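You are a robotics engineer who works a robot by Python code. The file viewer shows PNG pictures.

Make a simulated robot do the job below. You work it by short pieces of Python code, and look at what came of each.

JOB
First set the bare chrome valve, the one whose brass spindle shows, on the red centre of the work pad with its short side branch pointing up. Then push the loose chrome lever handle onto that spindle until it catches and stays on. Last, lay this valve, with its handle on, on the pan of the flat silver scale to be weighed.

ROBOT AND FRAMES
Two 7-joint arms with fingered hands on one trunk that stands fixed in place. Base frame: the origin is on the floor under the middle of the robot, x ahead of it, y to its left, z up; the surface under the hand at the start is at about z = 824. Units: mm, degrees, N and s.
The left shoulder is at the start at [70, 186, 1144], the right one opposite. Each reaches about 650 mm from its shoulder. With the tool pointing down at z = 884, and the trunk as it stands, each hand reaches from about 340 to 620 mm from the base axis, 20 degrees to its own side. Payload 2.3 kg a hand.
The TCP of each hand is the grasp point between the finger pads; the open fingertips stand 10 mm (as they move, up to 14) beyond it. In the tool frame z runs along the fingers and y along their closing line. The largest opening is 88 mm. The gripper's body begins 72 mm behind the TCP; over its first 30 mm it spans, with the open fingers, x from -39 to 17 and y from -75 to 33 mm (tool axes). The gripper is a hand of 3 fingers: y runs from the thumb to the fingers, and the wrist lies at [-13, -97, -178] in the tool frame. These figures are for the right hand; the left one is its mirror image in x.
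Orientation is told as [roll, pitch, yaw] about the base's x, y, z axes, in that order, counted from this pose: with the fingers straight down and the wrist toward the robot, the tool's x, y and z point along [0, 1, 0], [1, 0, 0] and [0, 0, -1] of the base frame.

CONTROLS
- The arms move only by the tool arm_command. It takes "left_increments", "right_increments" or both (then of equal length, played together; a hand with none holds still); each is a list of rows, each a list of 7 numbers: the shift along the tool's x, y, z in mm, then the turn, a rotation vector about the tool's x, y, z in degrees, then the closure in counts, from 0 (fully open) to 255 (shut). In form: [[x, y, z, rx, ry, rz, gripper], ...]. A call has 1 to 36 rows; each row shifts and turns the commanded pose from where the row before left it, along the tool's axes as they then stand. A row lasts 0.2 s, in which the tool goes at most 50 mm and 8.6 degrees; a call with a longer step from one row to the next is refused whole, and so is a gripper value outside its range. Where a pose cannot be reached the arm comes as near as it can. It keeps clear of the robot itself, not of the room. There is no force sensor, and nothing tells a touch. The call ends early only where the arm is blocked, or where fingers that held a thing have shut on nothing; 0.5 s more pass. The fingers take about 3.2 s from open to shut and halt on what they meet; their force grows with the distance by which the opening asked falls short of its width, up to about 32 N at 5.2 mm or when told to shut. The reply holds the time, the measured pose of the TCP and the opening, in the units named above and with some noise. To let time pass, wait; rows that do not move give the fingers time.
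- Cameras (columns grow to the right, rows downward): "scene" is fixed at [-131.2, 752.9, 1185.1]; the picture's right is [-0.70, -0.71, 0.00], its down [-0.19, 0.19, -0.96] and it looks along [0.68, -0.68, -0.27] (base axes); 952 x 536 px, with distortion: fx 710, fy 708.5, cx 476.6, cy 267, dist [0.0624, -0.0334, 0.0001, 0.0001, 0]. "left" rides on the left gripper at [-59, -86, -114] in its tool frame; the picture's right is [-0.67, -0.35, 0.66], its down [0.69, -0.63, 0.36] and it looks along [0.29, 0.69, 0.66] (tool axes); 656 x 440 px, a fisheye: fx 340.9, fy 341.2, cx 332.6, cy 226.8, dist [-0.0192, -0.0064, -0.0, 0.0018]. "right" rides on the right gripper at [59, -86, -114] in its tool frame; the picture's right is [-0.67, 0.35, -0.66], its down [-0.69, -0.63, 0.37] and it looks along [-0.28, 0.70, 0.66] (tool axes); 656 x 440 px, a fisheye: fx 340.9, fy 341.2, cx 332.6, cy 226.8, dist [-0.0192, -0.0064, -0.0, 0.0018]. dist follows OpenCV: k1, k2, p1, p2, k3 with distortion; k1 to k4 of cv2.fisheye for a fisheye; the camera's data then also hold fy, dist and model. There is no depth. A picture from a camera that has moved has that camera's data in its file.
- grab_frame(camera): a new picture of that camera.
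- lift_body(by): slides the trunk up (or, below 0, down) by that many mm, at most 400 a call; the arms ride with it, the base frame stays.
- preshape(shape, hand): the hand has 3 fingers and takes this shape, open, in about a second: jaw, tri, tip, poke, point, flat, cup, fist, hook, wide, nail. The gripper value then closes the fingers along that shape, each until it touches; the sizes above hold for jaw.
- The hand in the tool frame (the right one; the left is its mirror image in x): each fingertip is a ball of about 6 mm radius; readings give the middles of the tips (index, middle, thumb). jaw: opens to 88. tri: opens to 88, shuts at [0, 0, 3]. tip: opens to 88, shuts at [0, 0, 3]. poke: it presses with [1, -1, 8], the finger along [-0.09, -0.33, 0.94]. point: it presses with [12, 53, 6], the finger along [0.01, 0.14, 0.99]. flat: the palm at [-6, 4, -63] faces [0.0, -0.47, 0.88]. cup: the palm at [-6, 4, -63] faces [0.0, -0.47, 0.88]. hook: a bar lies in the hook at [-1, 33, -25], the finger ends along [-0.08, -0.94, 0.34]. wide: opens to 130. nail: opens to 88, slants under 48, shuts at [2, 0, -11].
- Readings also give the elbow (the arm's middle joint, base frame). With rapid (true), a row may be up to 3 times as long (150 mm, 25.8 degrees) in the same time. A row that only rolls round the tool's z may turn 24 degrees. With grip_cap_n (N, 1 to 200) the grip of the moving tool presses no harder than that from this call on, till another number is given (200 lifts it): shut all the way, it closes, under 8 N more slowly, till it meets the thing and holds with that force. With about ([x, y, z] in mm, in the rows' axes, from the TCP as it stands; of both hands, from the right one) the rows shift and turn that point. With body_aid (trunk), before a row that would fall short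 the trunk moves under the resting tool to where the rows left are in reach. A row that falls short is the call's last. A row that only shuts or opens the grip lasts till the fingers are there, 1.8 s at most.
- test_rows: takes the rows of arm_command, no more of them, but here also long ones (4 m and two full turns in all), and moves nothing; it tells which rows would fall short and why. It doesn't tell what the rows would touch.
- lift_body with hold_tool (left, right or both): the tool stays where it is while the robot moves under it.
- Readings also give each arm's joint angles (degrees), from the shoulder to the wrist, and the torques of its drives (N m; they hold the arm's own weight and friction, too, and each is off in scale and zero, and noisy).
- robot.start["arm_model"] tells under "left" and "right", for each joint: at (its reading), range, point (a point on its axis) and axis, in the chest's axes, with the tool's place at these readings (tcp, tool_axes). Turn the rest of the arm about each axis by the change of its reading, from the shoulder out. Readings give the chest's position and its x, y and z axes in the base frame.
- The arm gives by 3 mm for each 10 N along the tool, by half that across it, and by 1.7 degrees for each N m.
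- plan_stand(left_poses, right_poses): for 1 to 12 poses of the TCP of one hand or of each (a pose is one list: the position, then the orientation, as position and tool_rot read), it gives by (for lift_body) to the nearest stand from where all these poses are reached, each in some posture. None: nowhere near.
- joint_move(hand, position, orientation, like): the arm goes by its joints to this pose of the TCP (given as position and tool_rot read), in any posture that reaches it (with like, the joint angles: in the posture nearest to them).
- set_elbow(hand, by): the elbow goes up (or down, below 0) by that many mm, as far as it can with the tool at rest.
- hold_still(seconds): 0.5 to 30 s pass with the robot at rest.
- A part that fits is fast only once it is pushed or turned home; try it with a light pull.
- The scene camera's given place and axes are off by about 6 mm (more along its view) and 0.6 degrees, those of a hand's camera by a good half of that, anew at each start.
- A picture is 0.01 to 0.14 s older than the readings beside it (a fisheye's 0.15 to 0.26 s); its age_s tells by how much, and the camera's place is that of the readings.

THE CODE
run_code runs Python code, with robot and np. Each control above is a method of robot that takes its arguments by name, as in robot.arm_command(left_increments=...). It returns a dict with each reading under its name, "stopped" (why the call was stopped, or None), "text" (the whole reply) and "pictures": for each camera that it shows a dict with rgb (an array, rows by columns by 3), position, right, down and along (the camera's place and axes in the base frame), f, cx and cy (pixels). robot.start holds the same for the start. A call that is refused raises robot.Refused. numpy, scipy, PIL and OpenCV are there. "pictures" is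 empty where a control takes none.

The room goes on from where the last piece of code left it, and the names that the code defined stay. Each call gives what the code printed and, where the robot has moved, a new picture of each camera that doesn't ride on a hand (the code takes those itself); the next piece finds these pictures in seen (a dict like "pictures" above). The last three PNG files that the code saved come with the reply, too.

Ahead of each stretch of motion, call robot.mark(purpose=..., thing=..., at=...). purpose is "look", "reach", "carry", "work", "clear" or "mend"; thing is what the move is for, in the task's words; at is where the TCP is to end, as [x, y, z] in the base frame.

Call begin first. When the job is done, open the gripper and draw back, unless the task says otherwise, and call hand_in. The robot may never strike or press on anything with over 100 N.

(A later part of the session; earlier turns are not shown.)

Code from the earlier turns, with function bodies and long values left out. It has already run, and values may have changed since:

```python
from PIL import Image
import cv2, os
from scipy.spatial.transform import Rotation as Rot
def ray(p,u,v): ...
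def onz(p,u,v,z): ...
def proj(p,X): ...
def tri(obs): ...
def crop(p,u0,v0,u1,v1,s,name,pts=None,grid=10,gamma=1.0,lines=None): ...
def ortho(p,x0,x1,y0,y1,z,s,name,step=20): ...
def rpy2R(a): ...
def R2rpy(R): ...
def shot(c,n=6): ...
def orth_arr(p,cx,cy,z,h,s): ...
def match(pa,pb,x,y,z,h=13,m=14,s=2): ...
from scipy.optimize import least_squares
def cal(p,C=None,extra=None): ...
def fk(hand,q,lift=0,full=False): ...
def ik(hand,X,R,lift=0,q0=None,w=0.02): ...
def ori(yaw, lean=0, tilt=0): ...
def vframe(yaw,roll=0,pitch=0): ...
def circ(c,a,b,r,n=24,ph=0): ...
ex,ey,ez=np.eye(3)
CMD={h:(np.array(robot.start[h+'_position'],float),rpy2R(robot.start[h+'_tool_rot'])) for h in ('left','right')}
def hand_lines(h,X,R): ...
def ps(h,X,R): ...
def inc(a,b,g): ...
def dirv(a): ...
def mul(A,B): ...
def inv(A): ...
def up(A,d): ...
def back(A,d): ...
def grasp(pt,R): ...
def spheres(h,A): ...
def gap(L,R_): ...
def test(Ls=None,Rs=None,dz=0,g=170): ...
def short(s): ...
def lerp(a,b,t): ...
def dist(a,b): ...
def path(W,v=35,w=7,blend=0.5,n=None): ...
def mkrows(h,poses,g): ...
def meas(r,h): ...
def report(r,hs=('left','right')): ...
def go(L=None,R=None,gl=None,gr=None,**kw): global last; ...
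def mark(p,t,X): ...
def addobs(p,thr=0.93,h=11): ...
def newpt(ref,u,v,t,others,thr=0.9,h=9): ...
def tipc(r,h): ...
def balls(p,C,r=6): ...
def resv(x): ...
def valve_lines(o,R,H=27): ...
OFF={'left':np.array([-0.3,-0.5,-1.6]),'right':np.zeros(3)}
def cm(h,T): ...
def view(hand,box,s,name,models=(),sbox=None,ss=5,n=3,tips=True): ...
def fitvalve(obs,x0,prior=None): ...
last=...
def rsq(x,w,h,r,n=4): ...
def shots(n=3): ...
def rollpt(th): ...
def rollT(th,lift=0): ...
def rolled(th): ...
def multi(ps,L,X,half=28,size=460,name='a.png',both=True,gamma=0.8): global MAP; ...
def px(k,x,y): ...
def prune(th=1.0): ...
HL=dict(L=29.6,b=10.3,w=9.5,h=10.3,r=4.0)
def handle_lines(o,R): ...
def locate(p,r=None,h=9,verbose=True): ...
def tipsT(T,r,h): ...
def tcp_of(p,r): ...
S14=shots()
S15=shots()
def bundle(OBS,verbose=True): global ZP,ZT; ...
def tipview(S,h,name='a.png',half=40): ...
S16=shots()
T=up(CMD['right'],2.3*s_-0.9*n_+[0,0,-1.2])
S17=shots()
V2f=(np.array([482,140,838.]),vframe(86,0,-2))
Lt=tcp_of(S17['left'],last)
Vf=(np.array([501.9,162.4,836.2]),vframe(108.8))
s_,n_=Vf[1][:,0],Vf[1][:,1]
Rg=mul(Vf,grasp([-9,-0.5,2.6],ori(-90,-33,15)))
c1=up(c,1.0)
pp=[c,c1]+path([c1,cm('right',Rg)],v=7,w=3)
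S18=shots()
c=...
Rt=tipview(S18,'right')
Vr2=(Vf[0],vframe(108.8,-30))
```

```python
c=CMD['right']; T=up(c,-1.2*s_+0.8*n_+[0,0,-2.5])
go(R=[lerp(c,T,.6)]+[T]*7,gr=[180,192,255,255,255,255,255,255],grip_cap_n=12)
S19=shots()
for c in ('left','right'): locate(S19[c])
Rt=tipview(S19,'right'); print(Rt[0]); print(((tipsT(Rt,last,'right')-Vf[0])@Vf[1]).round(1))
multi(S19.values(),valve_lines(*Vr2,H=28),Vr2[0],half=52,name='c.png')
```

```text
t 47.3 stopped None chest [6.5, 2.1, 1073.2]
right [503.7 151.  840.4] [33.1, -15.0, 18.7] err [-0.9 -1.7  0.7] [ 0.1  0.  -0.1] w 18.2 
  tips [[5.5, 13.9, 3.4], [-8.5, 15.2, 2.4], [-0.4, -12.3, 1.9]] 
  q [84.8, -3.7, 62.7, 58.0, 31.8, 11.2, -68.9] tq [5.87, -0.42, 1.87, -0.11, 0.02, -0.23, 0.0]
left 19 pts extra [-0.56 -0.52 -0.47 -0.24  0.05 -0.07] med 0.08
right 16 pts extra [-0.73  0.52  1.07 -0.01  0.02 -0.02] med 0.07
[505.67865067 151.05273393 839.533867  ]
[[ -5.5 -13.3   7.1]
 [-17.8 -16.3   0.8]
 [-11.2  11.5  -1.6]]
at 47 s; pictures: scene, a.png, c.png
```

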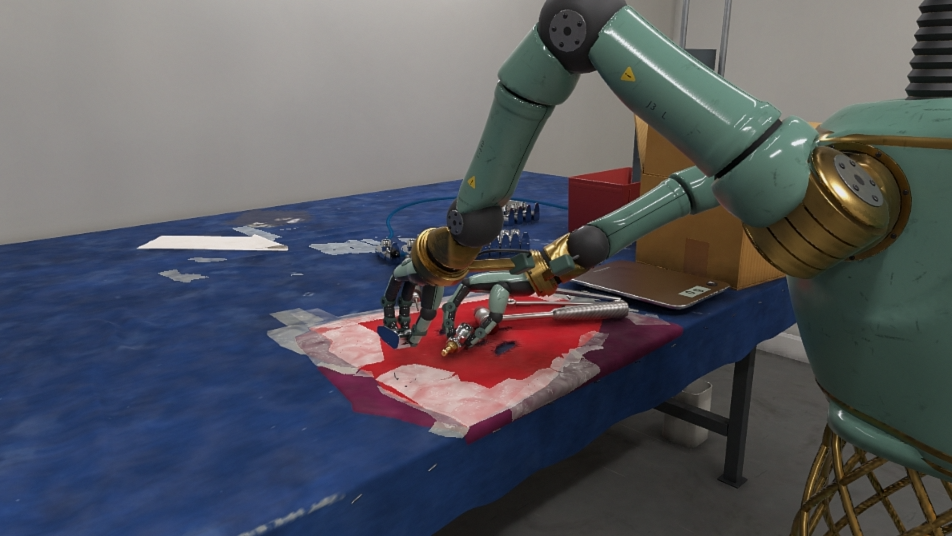

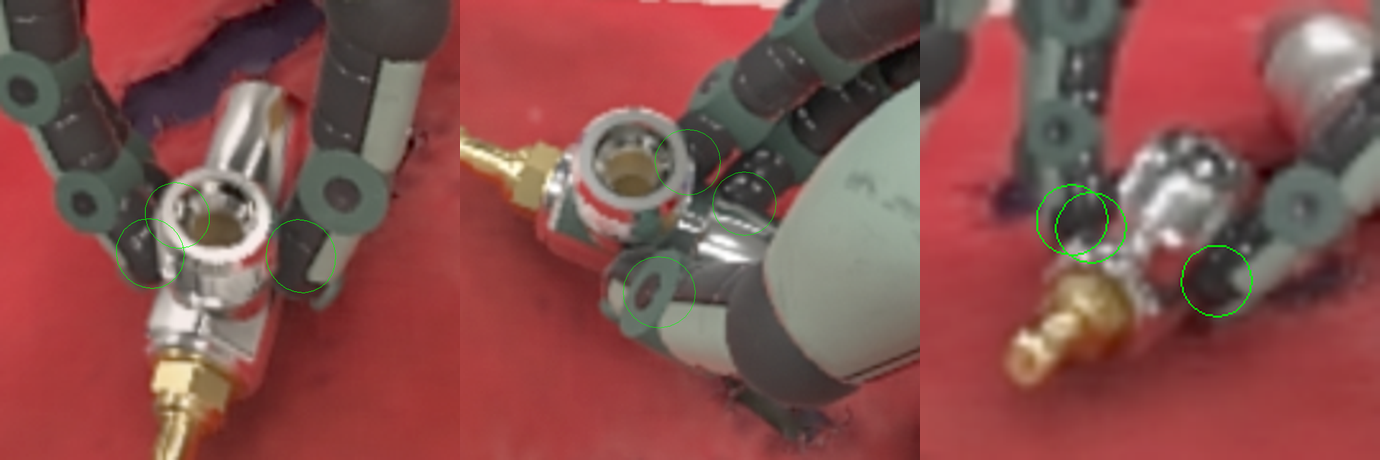

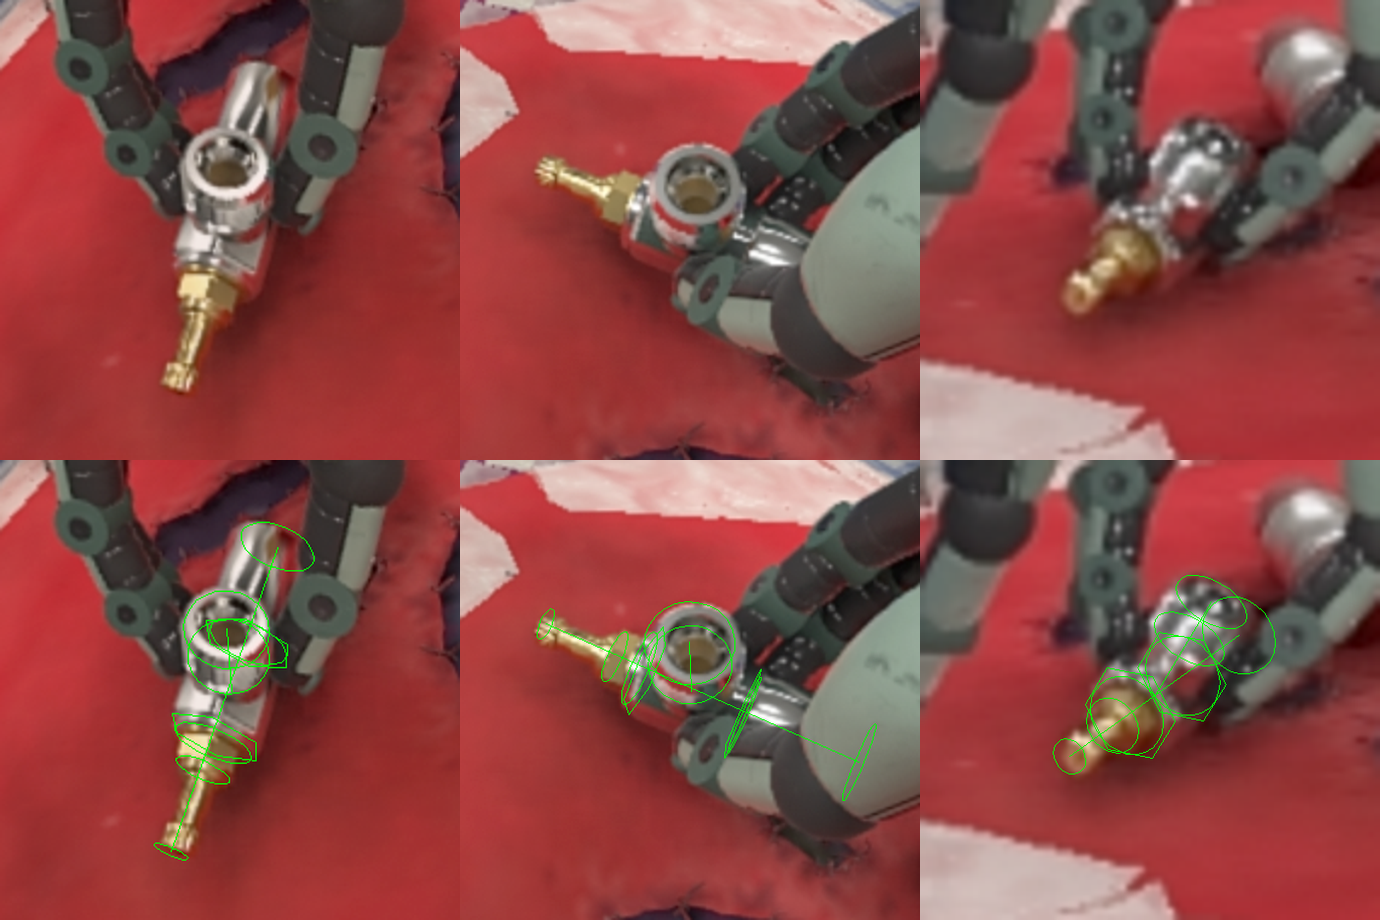

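```python
T=CMD['right']
go(R=[T]*4,gr=[255]*4,grip_cap_n=28)
S20=shots()
for c in ('left','right'): locate(S20[c])
Rt=tipview(S20,'right'); print(Rt[0]); print(((tipsT(Rt,last,'right')-Vf[0])@Vf[1]).round(1))
multi(S20.values(),valve_lines(*Vr2,H=28),Vr2[0],half=52,name='c.png')
```

```text
t 48.6 stopped None chest [5.6, 1.1, 1073.3]
right [501.9 150.9 841. ] [33.2, -15.1, 18.8] err [-2.7 -1.8  1.3] [ 0.2 -0.   0.1] w 13.5 
  tips [[13.1, 8.4, 2.1], [-8.5, 15.2, 2.4], [-0.2, -11.5, 2.1]] 
  q [84.9, -3.7, 62.7, 58.1, 32.0, 11.1, -68.8] tq [5.47, 0.16, 0.86, 0.02, 0.02, -0.07, -0.06]
left 17 pts extra [ 1.12  0.15  0.19 -0.14  0.12 -0.09] med 0.12
right 17 pts extra [-0.87 -1.07  1.57 -0.07  0.14  0.03] med 0.12
[505.42364141 151.38773957 839.82243124]
[[  0.5  -6.5  11. ]
 [-17.4 -16.2   1.2]
 [-10.6  10.8  -1.2]]
at 49 s; pictures: scene, a.png, c.png
```

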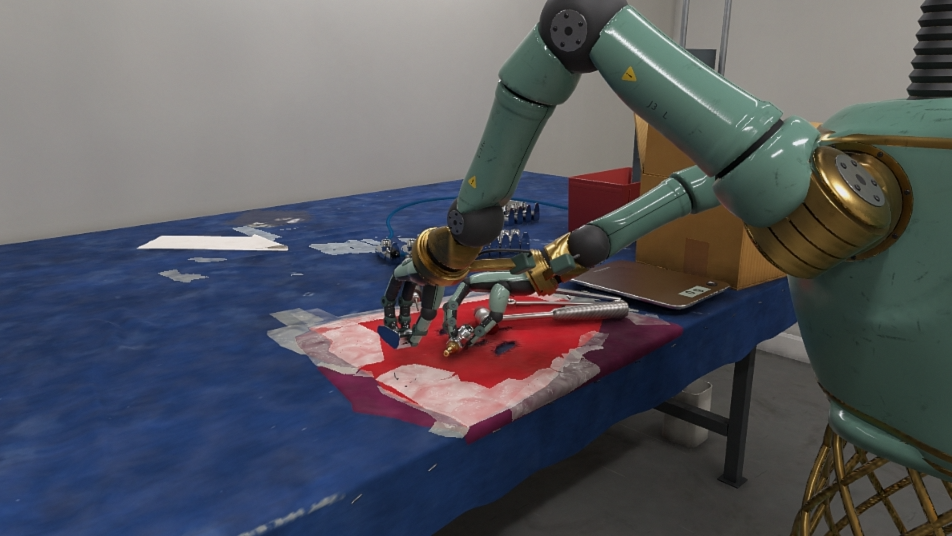

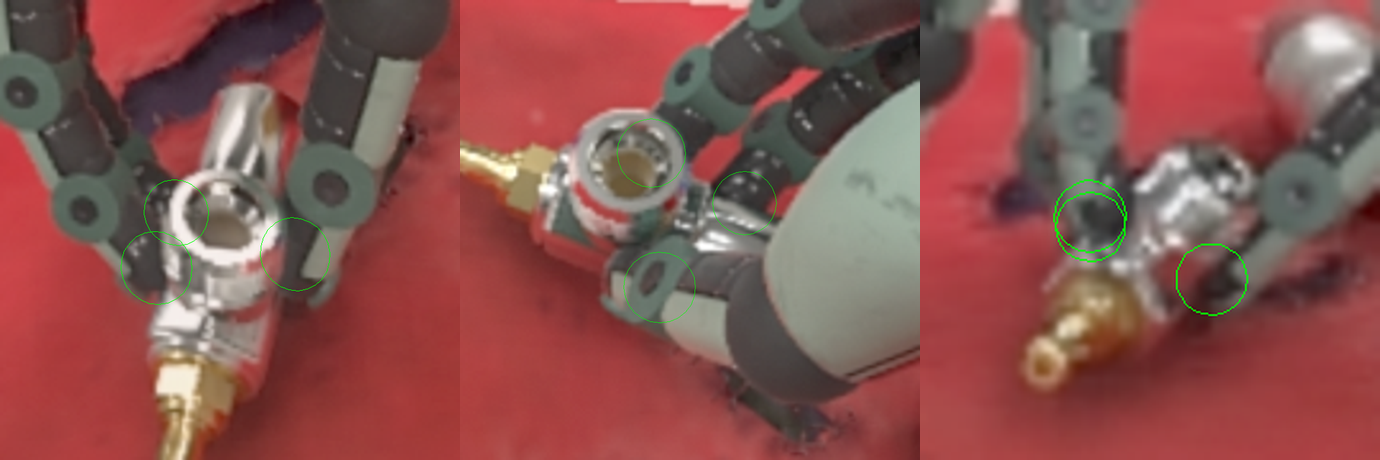

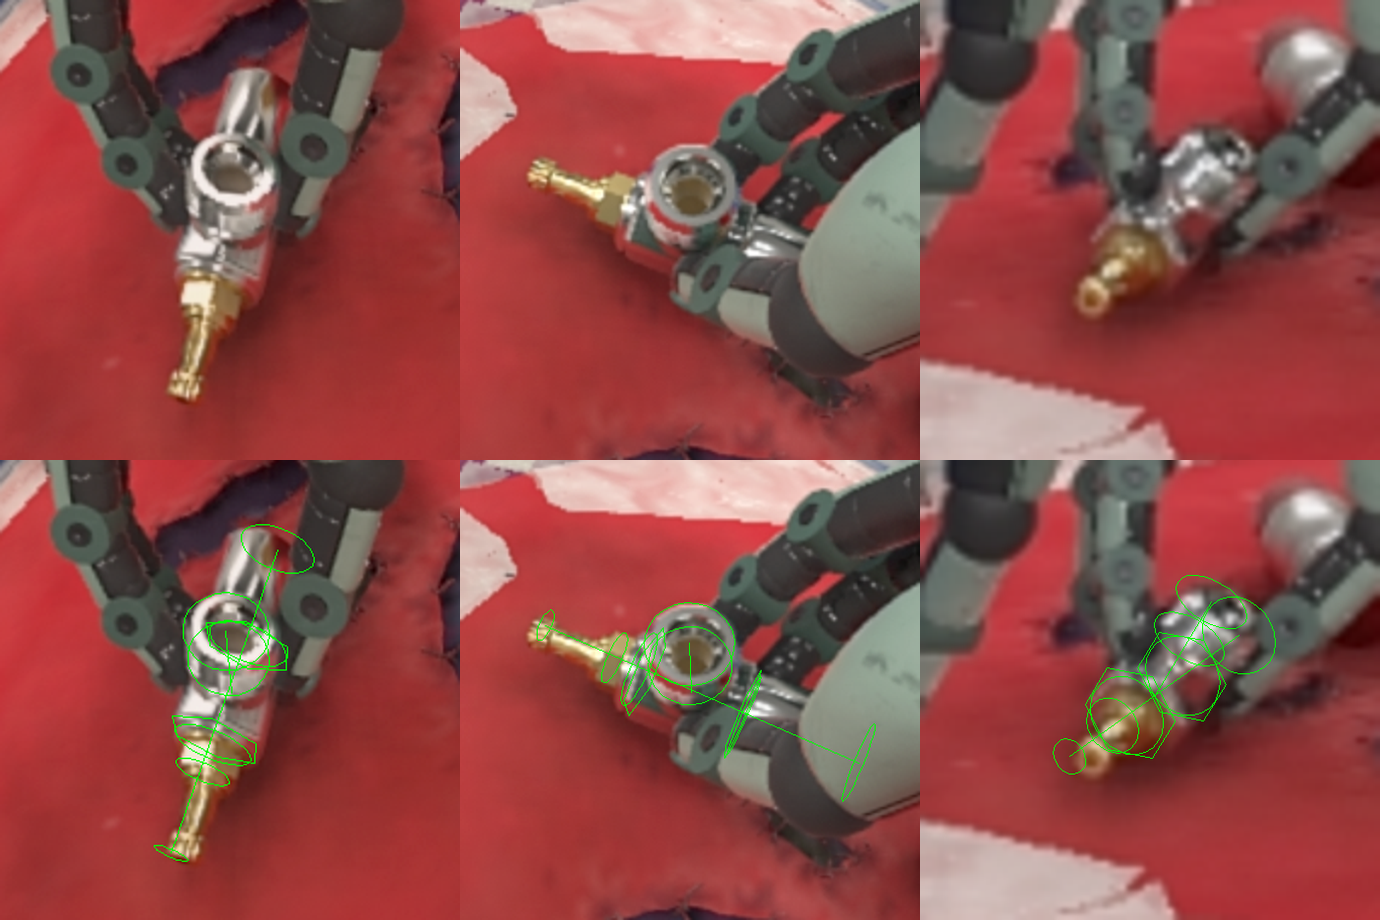

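```python
Vr3=fitvalve([px('top',233,173),px('top',692,183),px('tip',183,398),px('tip',532,172),px('tip',1093,298)],[502,162,836.3,112,-30,0])
Lt=tcp_of(S20['left'],last)
GH=mul(inv((np.array([464.9,117.3,841.0]),ori(-90,-3.3,0))),(np.array([453.6,115.6,838.6]),vframe(3)))
Hn=mul(Lt,GH)
multi(S20.values(),handle_lines(*Hn),mul(Hn,([14,-6,0],np.eye(3)))[0],half=32,size=460,name='b.png',gamma=0.6)
print(Hn[0],Rot.from_matrix(Hn[1]).as_euler('ZYX',degrees=True))
for xg in (-3,-5):
  for lean in (-33,-37):
    print(xg,lean,[((tr,tl),gap(mul(V2f,grasp([23,0,0],ori(-92,-3,tl))),mul(V2f,grasp([xg,0,1],ori(-90,lean,tr))))) for tr,tl in ((0,14),(0,20),(-6,14),(-6,20))])
```

```text
valve [500.47 163.28 836.21 114.02 -29.47  -0.98] [-1.4 -1.8 -1.   1.2  0.5  0.8  0.3 -0.2 -1.1  0.1]
[488.55813443 242.73630748 873.13011837] [84.98530022 -2.44617118 -9.71284926]
-3 -33 [((0, 14), (np.float64(2.8), [2, 5])), ((0, 20), (np.float64(9.3), [2, 5])), ((-6, 14), (np.float64(8.9), [2, 5])), ((-6, 20), (np.float64(14.0), [18, 18]))]
-3 -37 [((0, 14), (np.float64(11.3), [2, 5])), ((0, 20), (np.float64(13.6), [18, 18])), ((-6, 14), (np.float64(13.5), [18, 18])), ((-6, 20), (np.float64(15.6), [18, 18]))]
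-5 -33 [((0, 14), (np.float64(4.6), [2, 5])), ((0, 20), (np.float64(11.0), [2, 5])), ((-6, 14), (np.float64(10.6), [2, 5])), ((-6, 20), (np.float64(15.7), [18, 18]))]
-5 -37 [((0, 14), (np.float64(13.2), [2, 5])), ((0, 20), (np.float64(15.4), [18, 18])), ((-6, 14), (np.float64(15.3), [18, 18])), ((-6, 20), (np.float64(17.3), [18, 18]))]
at 49 s; pictures: b.png
```

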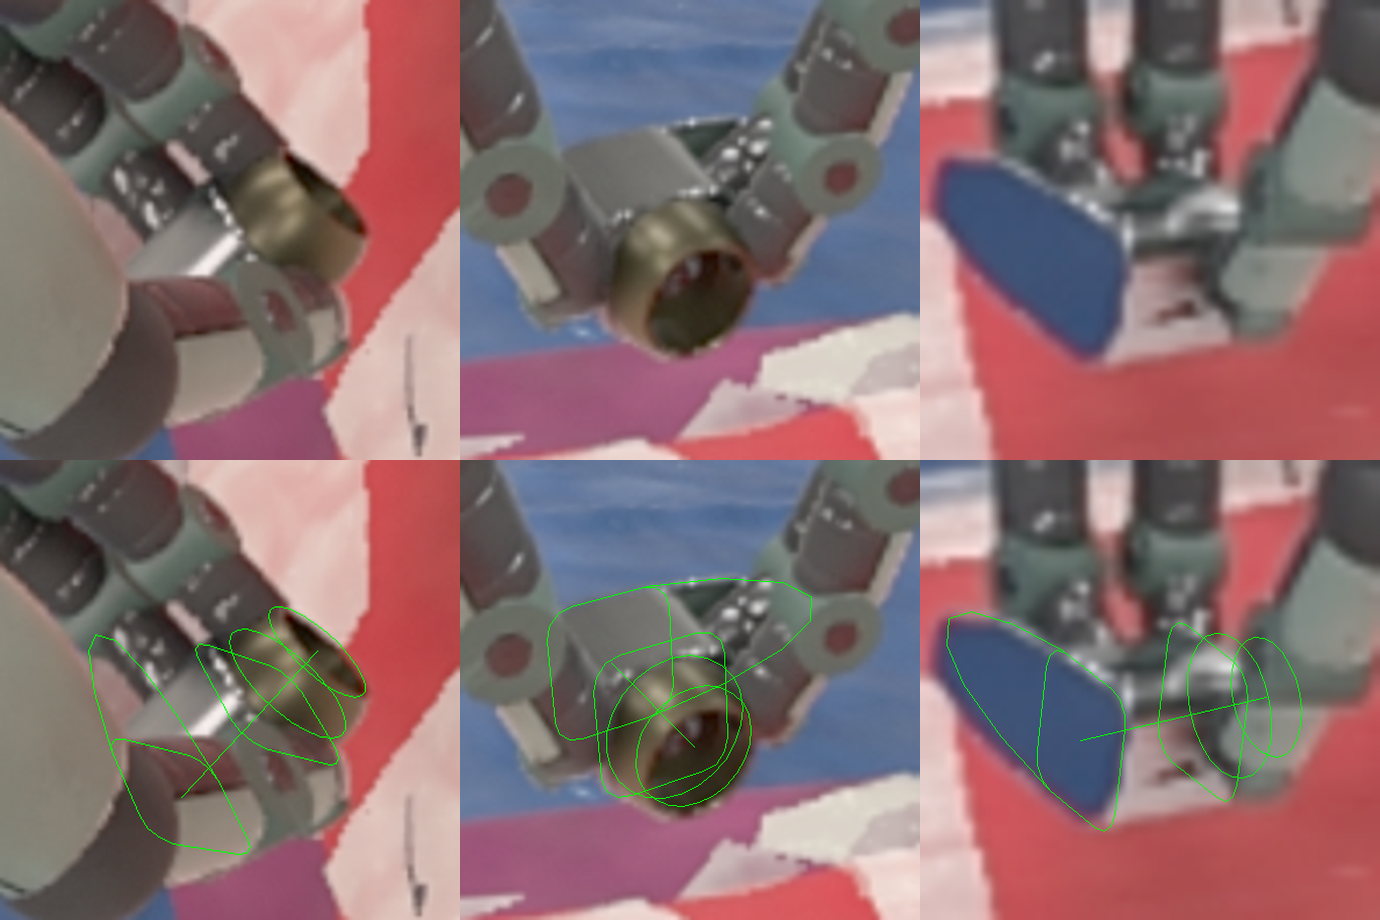

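```python
Vf=(np.array([500.7,163.2,836.2]),vframe(113))
s_,n_=Vf[1][:,0],Vf[1][:,1]
OFF['right']=np.array([0.6,-0.8,-1.3])
Rg=mul(Vf,grasp([-4,0,2.6],ori(-90,-35,17)))
mark('mend','bare chrome valve',Rg[0])
c=CMD['right']; c1=up(c,1.5)
pp=[c,c1]+path([c1,cm('right',Rg)],v=6,w=3)
go(R=pp,gr=[195,170]+[170]*(len(pp)-2),grip_cap_n=12)
S21=shots()
for c in ('left','right'): locate(S21[c])
Rt=tipview(S21,'right'); print(Rt[0],Rg[0]); print(((tipsT(Rt,last,'right')-Vf[0])@Vf[1]).round(1))
Vr2=(Vf[0],vframe(113,-30))
multi(S21.values(),valve_lines(*Vr2,H=28),Vr2[0],half=52,name='c.png')
```

```text
t 50.5 stopped None chest [6.8, 1.7, 1073.5]
right [501.1 157.8 842.1] [34.5, -16.7, 23.1] err [-0.6 -0.7 -0.4] [-0.6  0.1 -0. ] w 30.1 
  tips [[4.8, 21.1, 2.5], [-9.0, 20.7, 4.2], [0.7, -21.5, 2.7]] 
  q [83.4, -4.1, 62.6, 54.3, 30.6, 3.6, -70.7] tq [6.75, 0.03, 2.51, -0.45, 0.01, -0.06, 0.05]
left 20 pts extra [ 1.05 -0.75 -0.41 -0.18 -0.01 -0.05] med 0.1
right 18 pts extra [ 0.98 -0.31  0.39 -0.15  0.05  0.04] med 0.13
[502.08629535 156.26470055 840.38859147] [502.2738929  157.65330425 841.15007699]
[[ -1.5 -18.6  10.8]
 [-12.  -20.8   1.9]
 [ -4.8  21.5  -3.7]]
at 51 s; pictures: scene, a.png, c.png
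```

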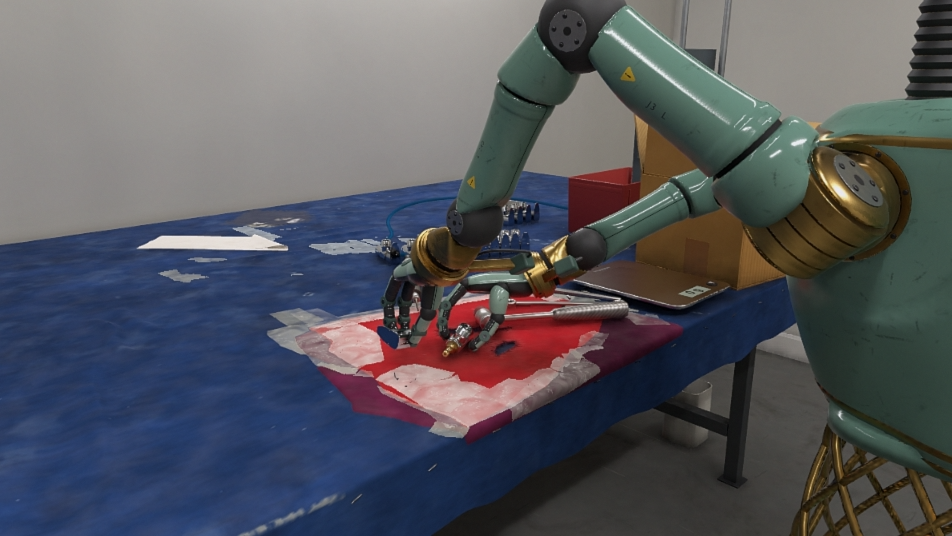

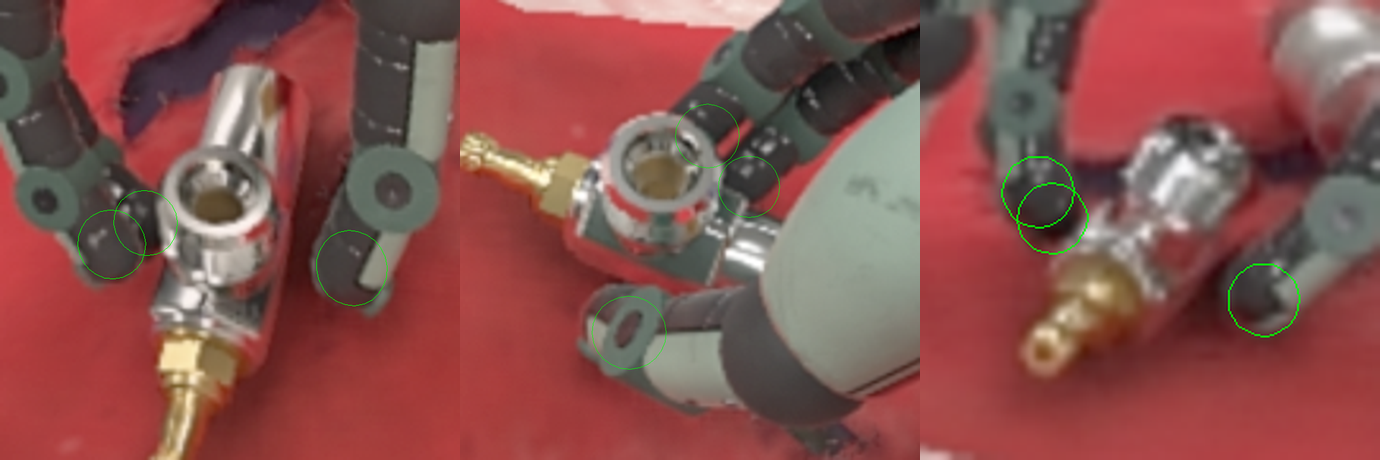

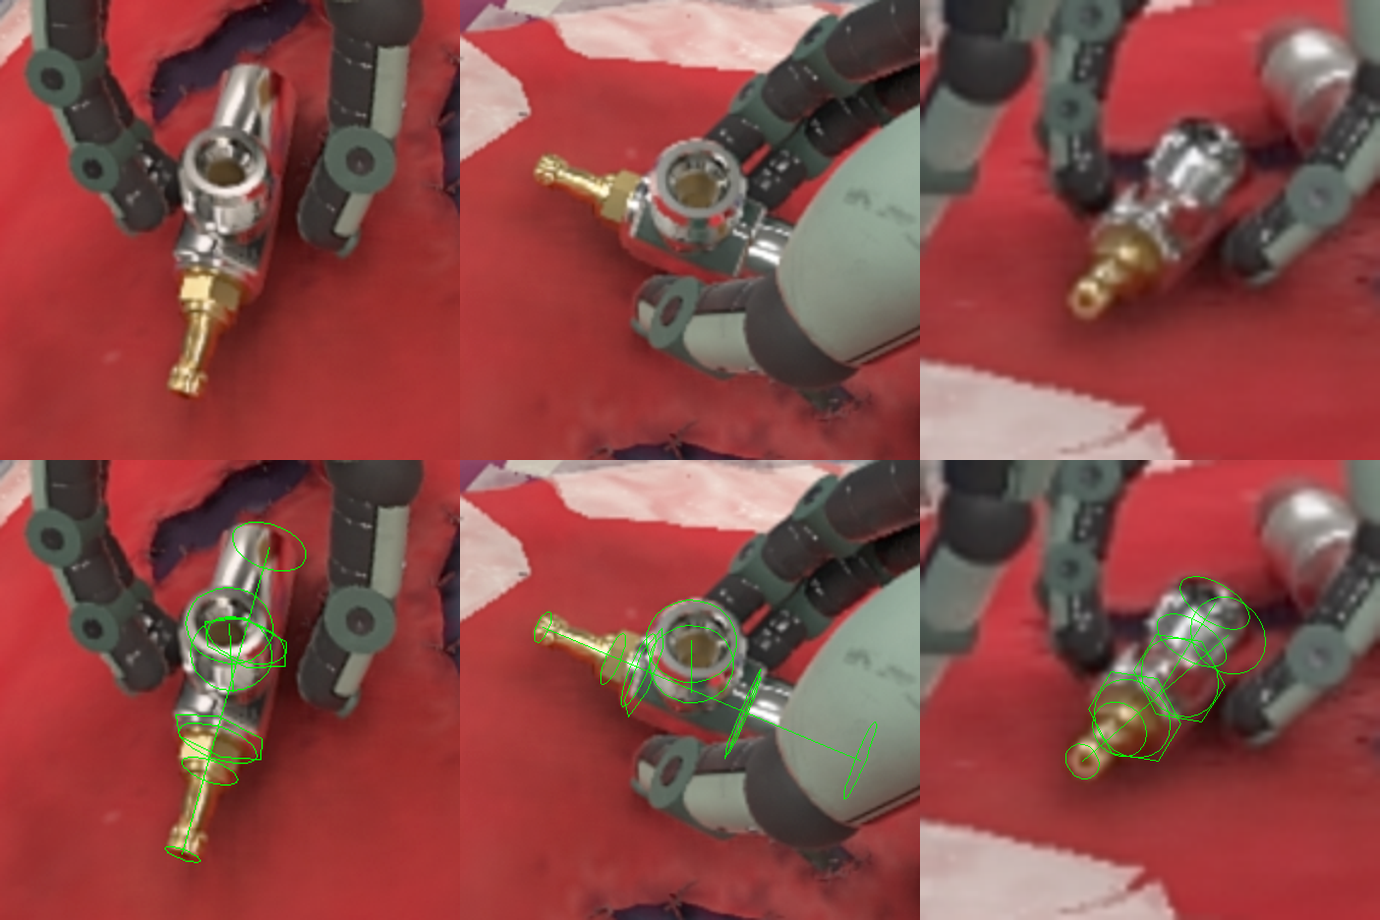

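```python
c=CMD['right']; T=up(c,1.5*s_-1.0*n_+[0,0,-2.0])
go(R=[lerp(c,T,.6)]+[T]*6,gr=[180,192,255,255,255,255,255],grip_cap_n=12)
tp=np.array(last['right_fingertips'])
if tp[0,0]<8 and last['right_width']>15.5:
    mark('carry','bare chrome valve',up(T,4.5)[0])
    go(R=path([T,up(T,4.5)],v=2))
S22=shots()
for c in ('left','right'): locate(S22[c])
Rt=tipview(S22,'right'); print(Rt[0]); print(((tipsT(Rt,last,'right')-Vf[0])@Vf[1]).round(1))
multi(S22.values(),valve_lines(*up(Vr2,3),H=28),Vr2[0],half=52,name='c.png')
```

```text
t 52.3 stopped None chest [6.6, 1.6, 1073.6]
right [500.3 159.1 839.9] [34.7, -16.9, 23.1] err [-1.7 -1.1 -0.6] [-0.3 -0.   0. ] w 19.4 
  tips [[5.5, 13.6, 2.2], [-9.2, 14.9, 2.7], [0.5, -13.2, 1.9]] 
  q [82.9, -4.7, 62.8, 53.4, 30.4, 3.6, -70.7] tq [4.84, 0.3, 1.32, 0.04, 0.01, -0.13, -0.02]
t 53.8 stopped None chest [7.1, 1.9, 1073.5]
right [501.9 160.3 844.3] [34.6, -16.8, 23.0] err [-0.1  0.1 -0.7] [-0.4  0.  -0.1] w 14.1 
  tips [[5.2, 12.3, 3.6], [-9.5, 13.7, 4.3], [-0.4, -14.4, 1.9]] 
  q [84.1, -4.8, 61.8, 53.8, 31.2, 3.5, -70.0] tq [6.76, 0.55, 2.67, -0.46, 0.0, -0.16, -0.01]
left 20 pts extra [ 0.83 -0.77 -0.41 -0.2   0.04 -0.09] med 0.13
right 16 pts extra [-1.99 -0.7   1.82 -0.    0.01  0.02] med 0.1
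[503.7202467  159.89105433 843.5712104 ]
[[  2.1 -13.3  10.9]
 [ -9.6 -17.2   2.8]
 [ -3.5  11.8   1.5]]
at 54 s; pictures: scene, a.png, c.png
```

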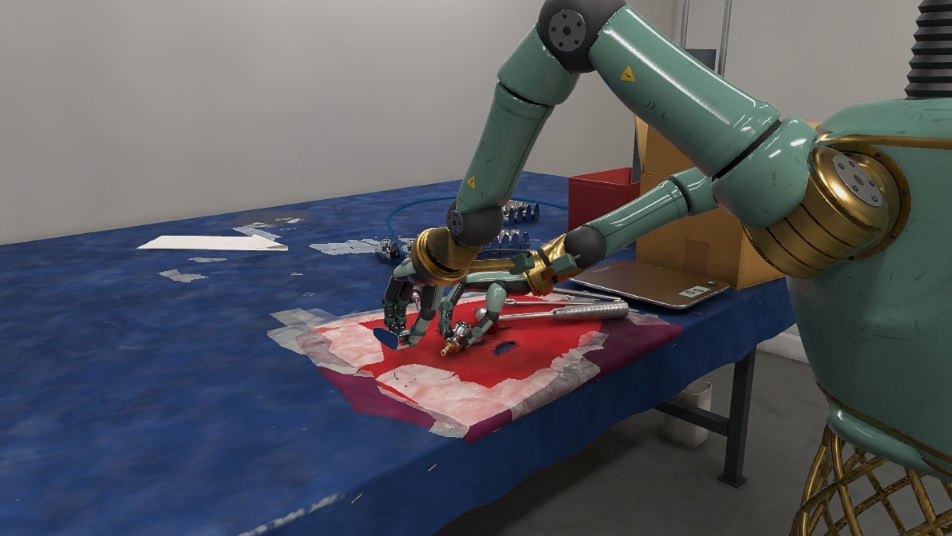

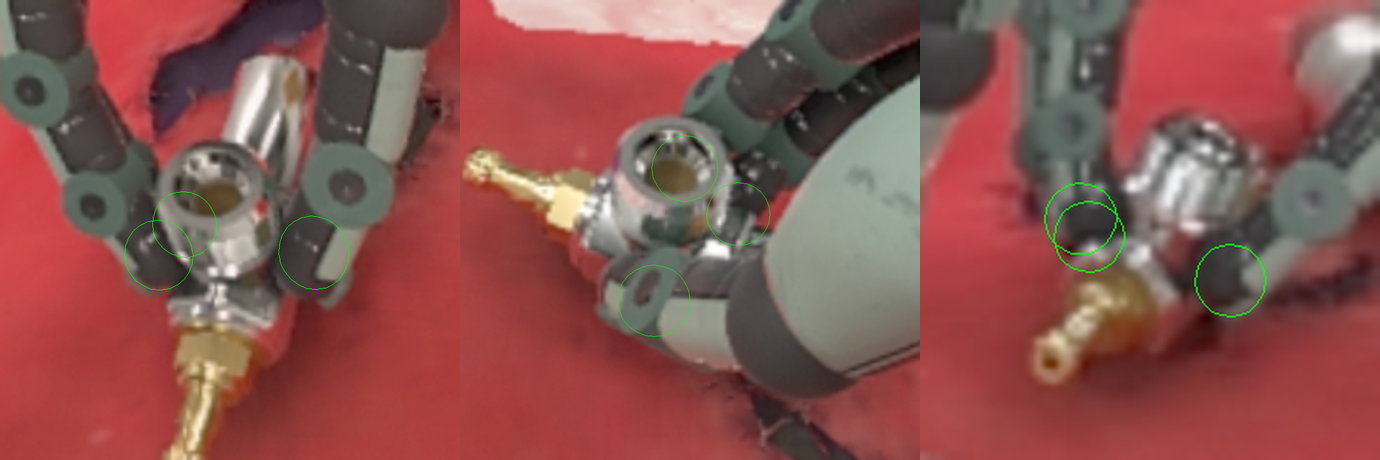

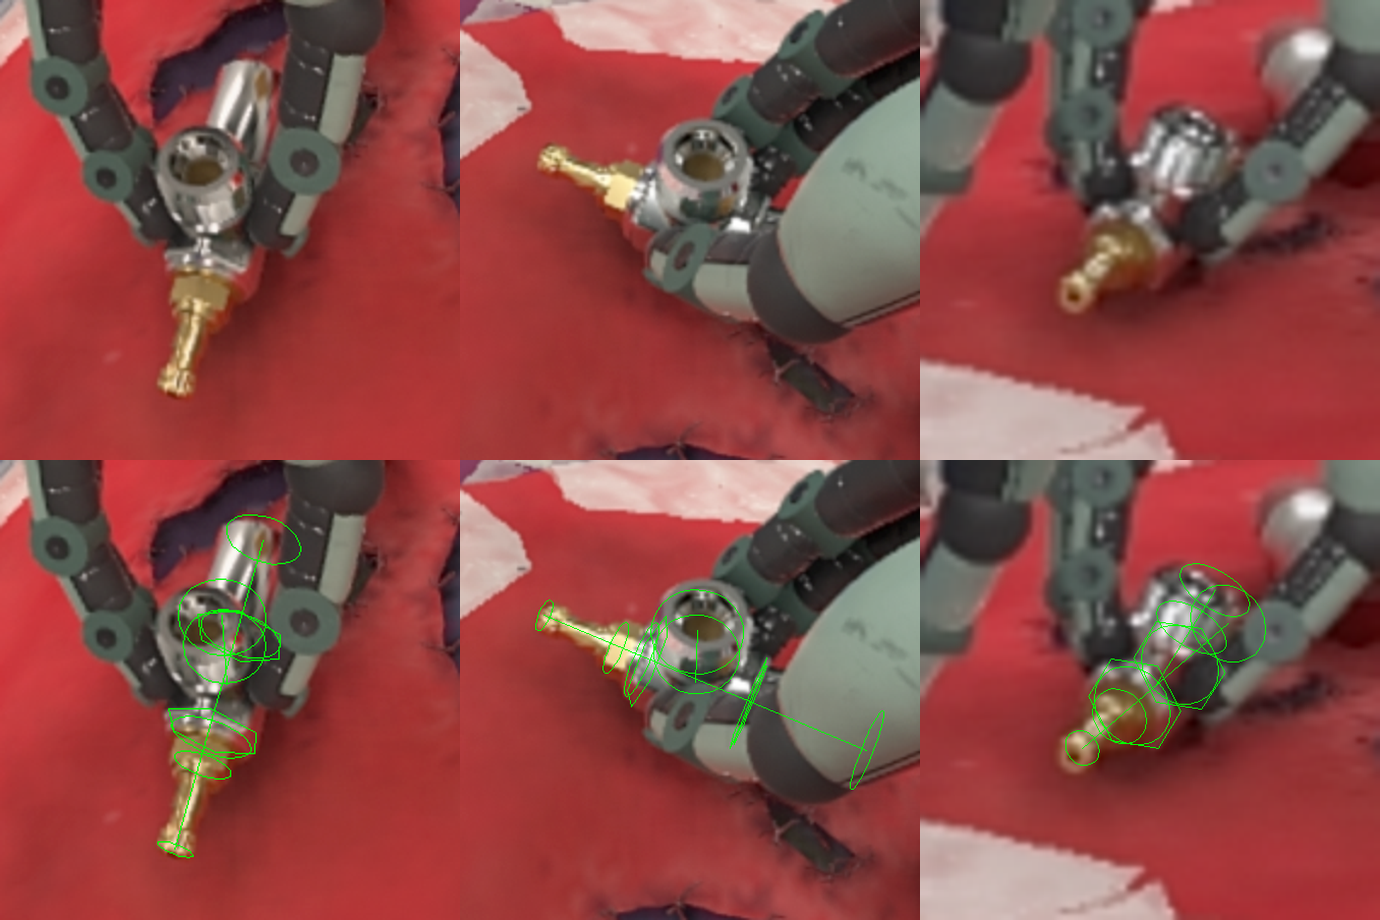

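```python
Vh=fitvalve([px('top',201,159),px('top',701,156),px('tip',174,393),px('tip',544,156),px('tip',1075,294),px('top',1186,124),px('rear',262,84)],[502,163,838,112,-18,0])
print(((tipsT(Rt,last,'right')-Vh[0])@Vh[1]).round(1))
multi(S22.values(),valve_lines(*Vh,H=28),Vr2[0],half=52,name='c.png',both=False)
report(last,['left'])
Lt=tcp_of(S22['left'],last); Hn=mul(Lt,GH)
multi(S22.values(),handle_lines(*Hn),mul(Hn,([14,-6,0],np.eye(3)))[0],half=32,size=460,name='b.png',gamma=0.6)
Image.fromarray(np.hstack([cv2.resize((255*(S['left']['rgb'][250:330,295:385]/255)**.6).astype(np.uint8),None,fx=2,fy=2,interpolation=cv2.INTER_CUBIC) for S in (S14,S15,S16,S18,S19,S20,S21,S22)])).save('a.png')
```

```text
valve [501.3  164.21 838.19 112.7  -22.42   0.4 ] [ 0.2  0.3  0.1 -0.7 -0.1 -0.   0.5  0.3  0.3 -0.1  1.6  0.3 -0.1  0.6]
[[  1.4 -14.8   3.6]
 [-10.2 -15.3  -5.6]
 [ -4.2  11.9   4.4]]
t 53.8 stopped None chest [7.1, 1.9, 1073.5]
left [488.7 254.2 876. ] [6.3, -9.6, -8.6] err [-2.8 -0.9  1. ] [ 0.3  0.1 -0. ] w 16.4 
  tips [[0.2, 13.6, 2.2], [9.4, 13.5, 1.9], [-0.2, -12.5, 0.6]] 
  q [136.0, 17.5, -5.2, 107.0, -20.9, 19.1, -7.3] tq [5.46, -1.95, 0.67, -1.3, 0.07, 0.62, 0.01]
at 54 s; pictures: c.png, b.png, a.png
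```

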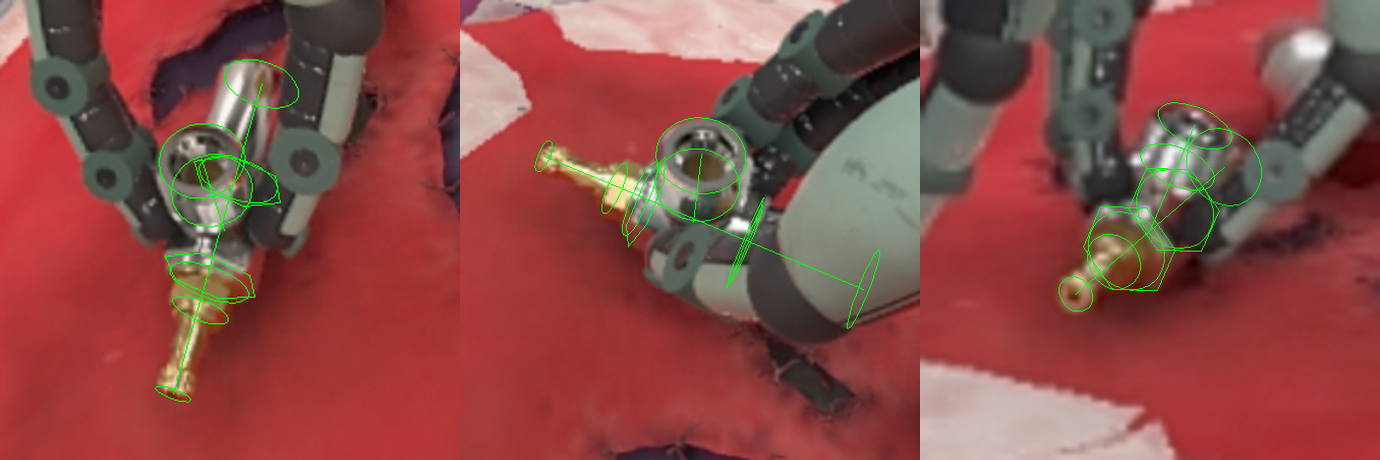

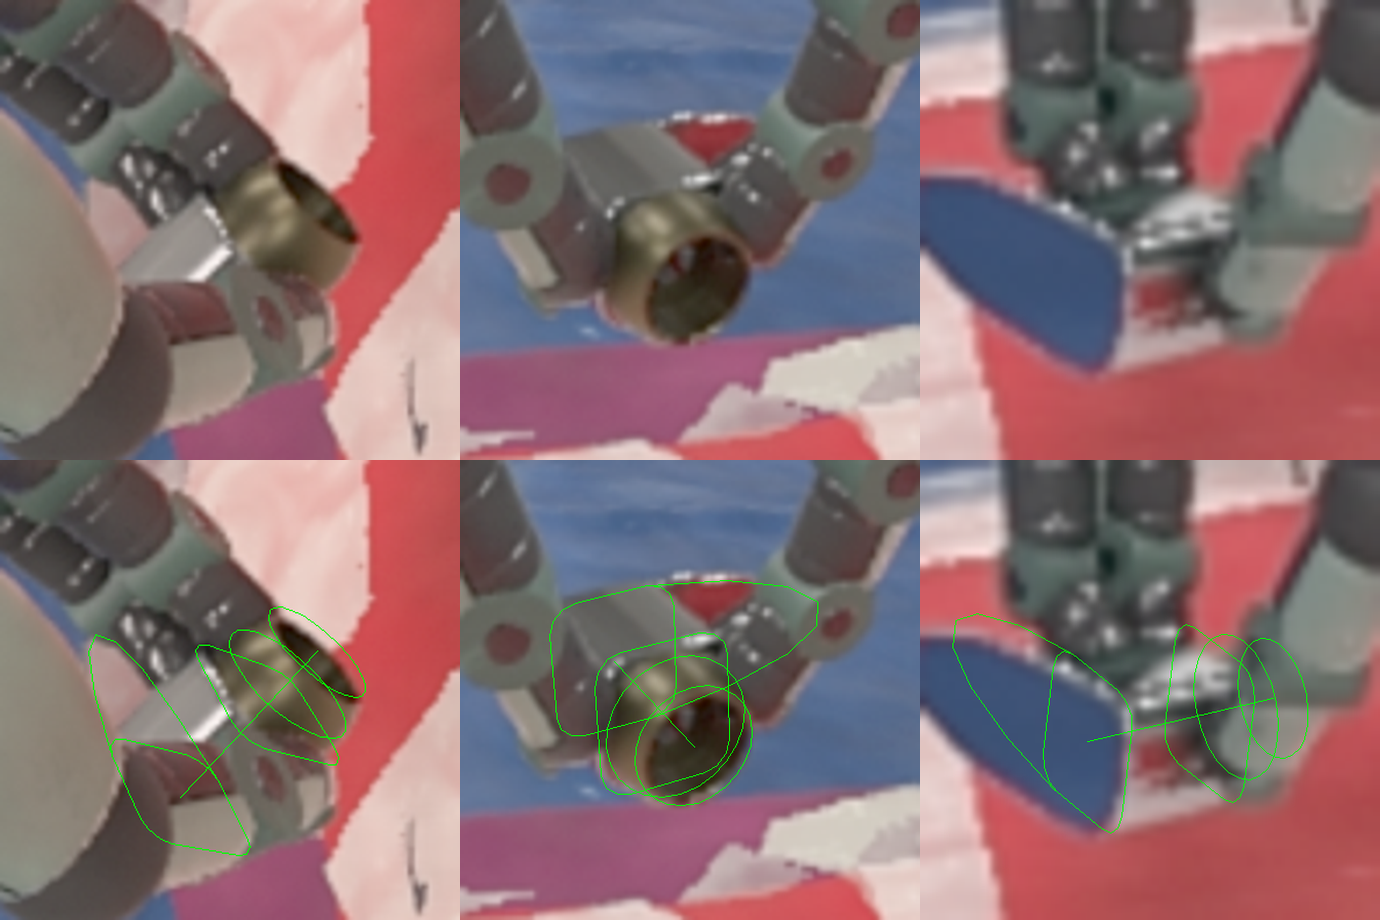

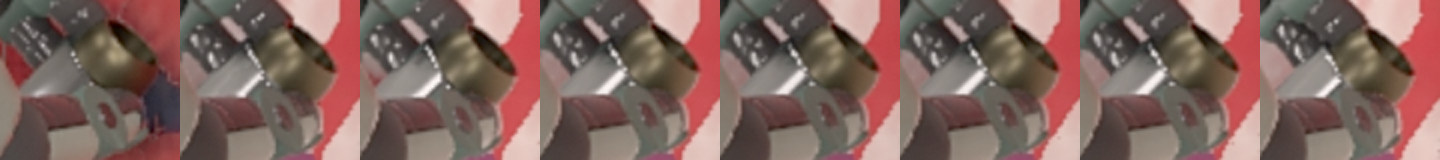

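```python
def dense(l,n=8): return np.concatenate([np.linspace(a,b,n,endpoint=False) for a,b in zip(l,l[1:])]+[l[-1:]])
def segd(P_,q):
    a,b=P_[:-1],P_[1:]; t=np.clip(((q-a)*(b-a)).sum(1)/np.maximum(((b-a)**2).sum(1),1e-9),0,1); return np.sqrt((((a+(b-a)*t[:,None])-q)**2).sum(1).min())
HP={'mouth':[0,0,0]}
d=HL
blade=np.array([[d['L'],-6,d['h']],[d['L'],-18,8.5],[d['L'],-28,5.5],[d['L'],-33.5,2],[d['L'],-33.5,-2],[d['L'],-28,-5.5],[d['L'],-18,-8.5],[d['L'],-6,-d['h']]])
q=rsq(d['L'],d['w'],d['h'],d['r'])
HC={'back':np.concatenate([blade,q[12:16],q[0:4],blade[:1]]),'rim':circ([0,0,0],ey,ez,7.4),'front':rsq(d['b'],d['w'],d['h'],d['r'])}
def fithandle(obs,H0_,prior=(4,4,4,10,10,10)):
    def T(x): return (H0_[0]+x[:3],H0_[1]@Rot.from_rotvec(np.radians(x[3:])).as_matrix())
    def res(x):
        o,R=T(x); r=[]
        for p,k,u,v in obs:
            if k in HP: r+=list(2*(proj(cal(p),o+R@np.array(HP[k]))[0]-[u,v]))
            else: r.append(segd(proj(cal(p),HC[k]@R.T+o),np.array([u,v])))
        return np.concatenate([r,x/np.array(prior)])
    s=least_squares(res,np.zeros(6)); H=T(s.x); print('handle',H[0].round(2),Rot.from_matrix(H[1]).as_euler('ZYX',degrees=True).round(1),s.fun[:-6].round(1)); return H
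Hh_=fithandle([px('mouth',318,202),px('mouth',698,286)]+[px('back',*a) for a in ((940,178),(1000,184),(1070,218),(1112,243),(1123,300),(1112,365),(1085,372),(1010,322),(950,265),(620,125),(700,115),(745,118))]+[px('front',*a) for a in ((215,212),(225,238),(615,208),(695,180))],Hn)
multi(S22.values(),handle_lines(*Hh_),mul(Hn,([14,-6,0],np.eye(3)))[0],half=36,size=460,name='b.png',gamma=0.6,both=False)
GH=mul(inv(Lt),Hh_); GV=mul(inv(Rt),Vh)
print(GH[0],GH[1].round(2))
OFF['left']=Lt[0]-CMD['left'][0]; OFF['right']=Rt[0]-CMD['right'][0]; print(OFF)
def Lfor(V,x,roll,dy=0,dz=0):
    a=Rot.from_matrix(V[1]).as_euler('ZYX',degrees=True)
    return mul(mul((V[0],vframe(a[0],0,a[1])),([x,dy,dz],vframe(0,roll))),inv(GH))
V2=(np.array([484,142,838.3]),vframe(88,0,-3)); Rh=mul(V2,inv(GV))
for roll in (-10,-15,-20): print(roll,gap(Lfor(V2,12,roll),Rh),R2rpy(Lfor(V2,12,roll)[1]).round(1),R2rpy(Rh[1]).round(1),short(test([Lfor(V2,55,roll),Lfor(V2,3,roll)],[Rh,Rh],0,255)))
```

```text
handle [490.33 245.28 871.12] [ 92.4  -4.8 -10.5] [-2.5 -0.5 -0.6  3.2  0.6  0.6  1.   0.7  1.4  1.3  0.2  0.6  1.1  1.1  0.6  0.3  1.   2.4  0.6  0.3]
[-9.23890084  2.77148047  4.10892021] [[ 0.99 -0.17 -0.01]
 [-0.17 -0.99 -0.  ]
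 [-0.01  0.   -1.  ]]
{'left': array([-3.38273185, -0.61589294,  0.66656867]), 'right': array([ 1.71194564, -0.33373833, -1.37886659])}
-10 (np.float64(9.7), [18, 18]) [  4.4  -9.3 -12.5] [38.1  5.6 -1.6] every row is in reach
-15 (np.float64(11.6), [18, 18]) [  5.3 -14.2 -12.9] [38.1  5.6 -1.6] every row is in reach
-20 (np.float64(13.8), [18, 18]) [  6.3 -19.1 -13.5] [38.1  5.6 -1.6] every row is in reach
at 54 s; pictures: scene, b.png
```

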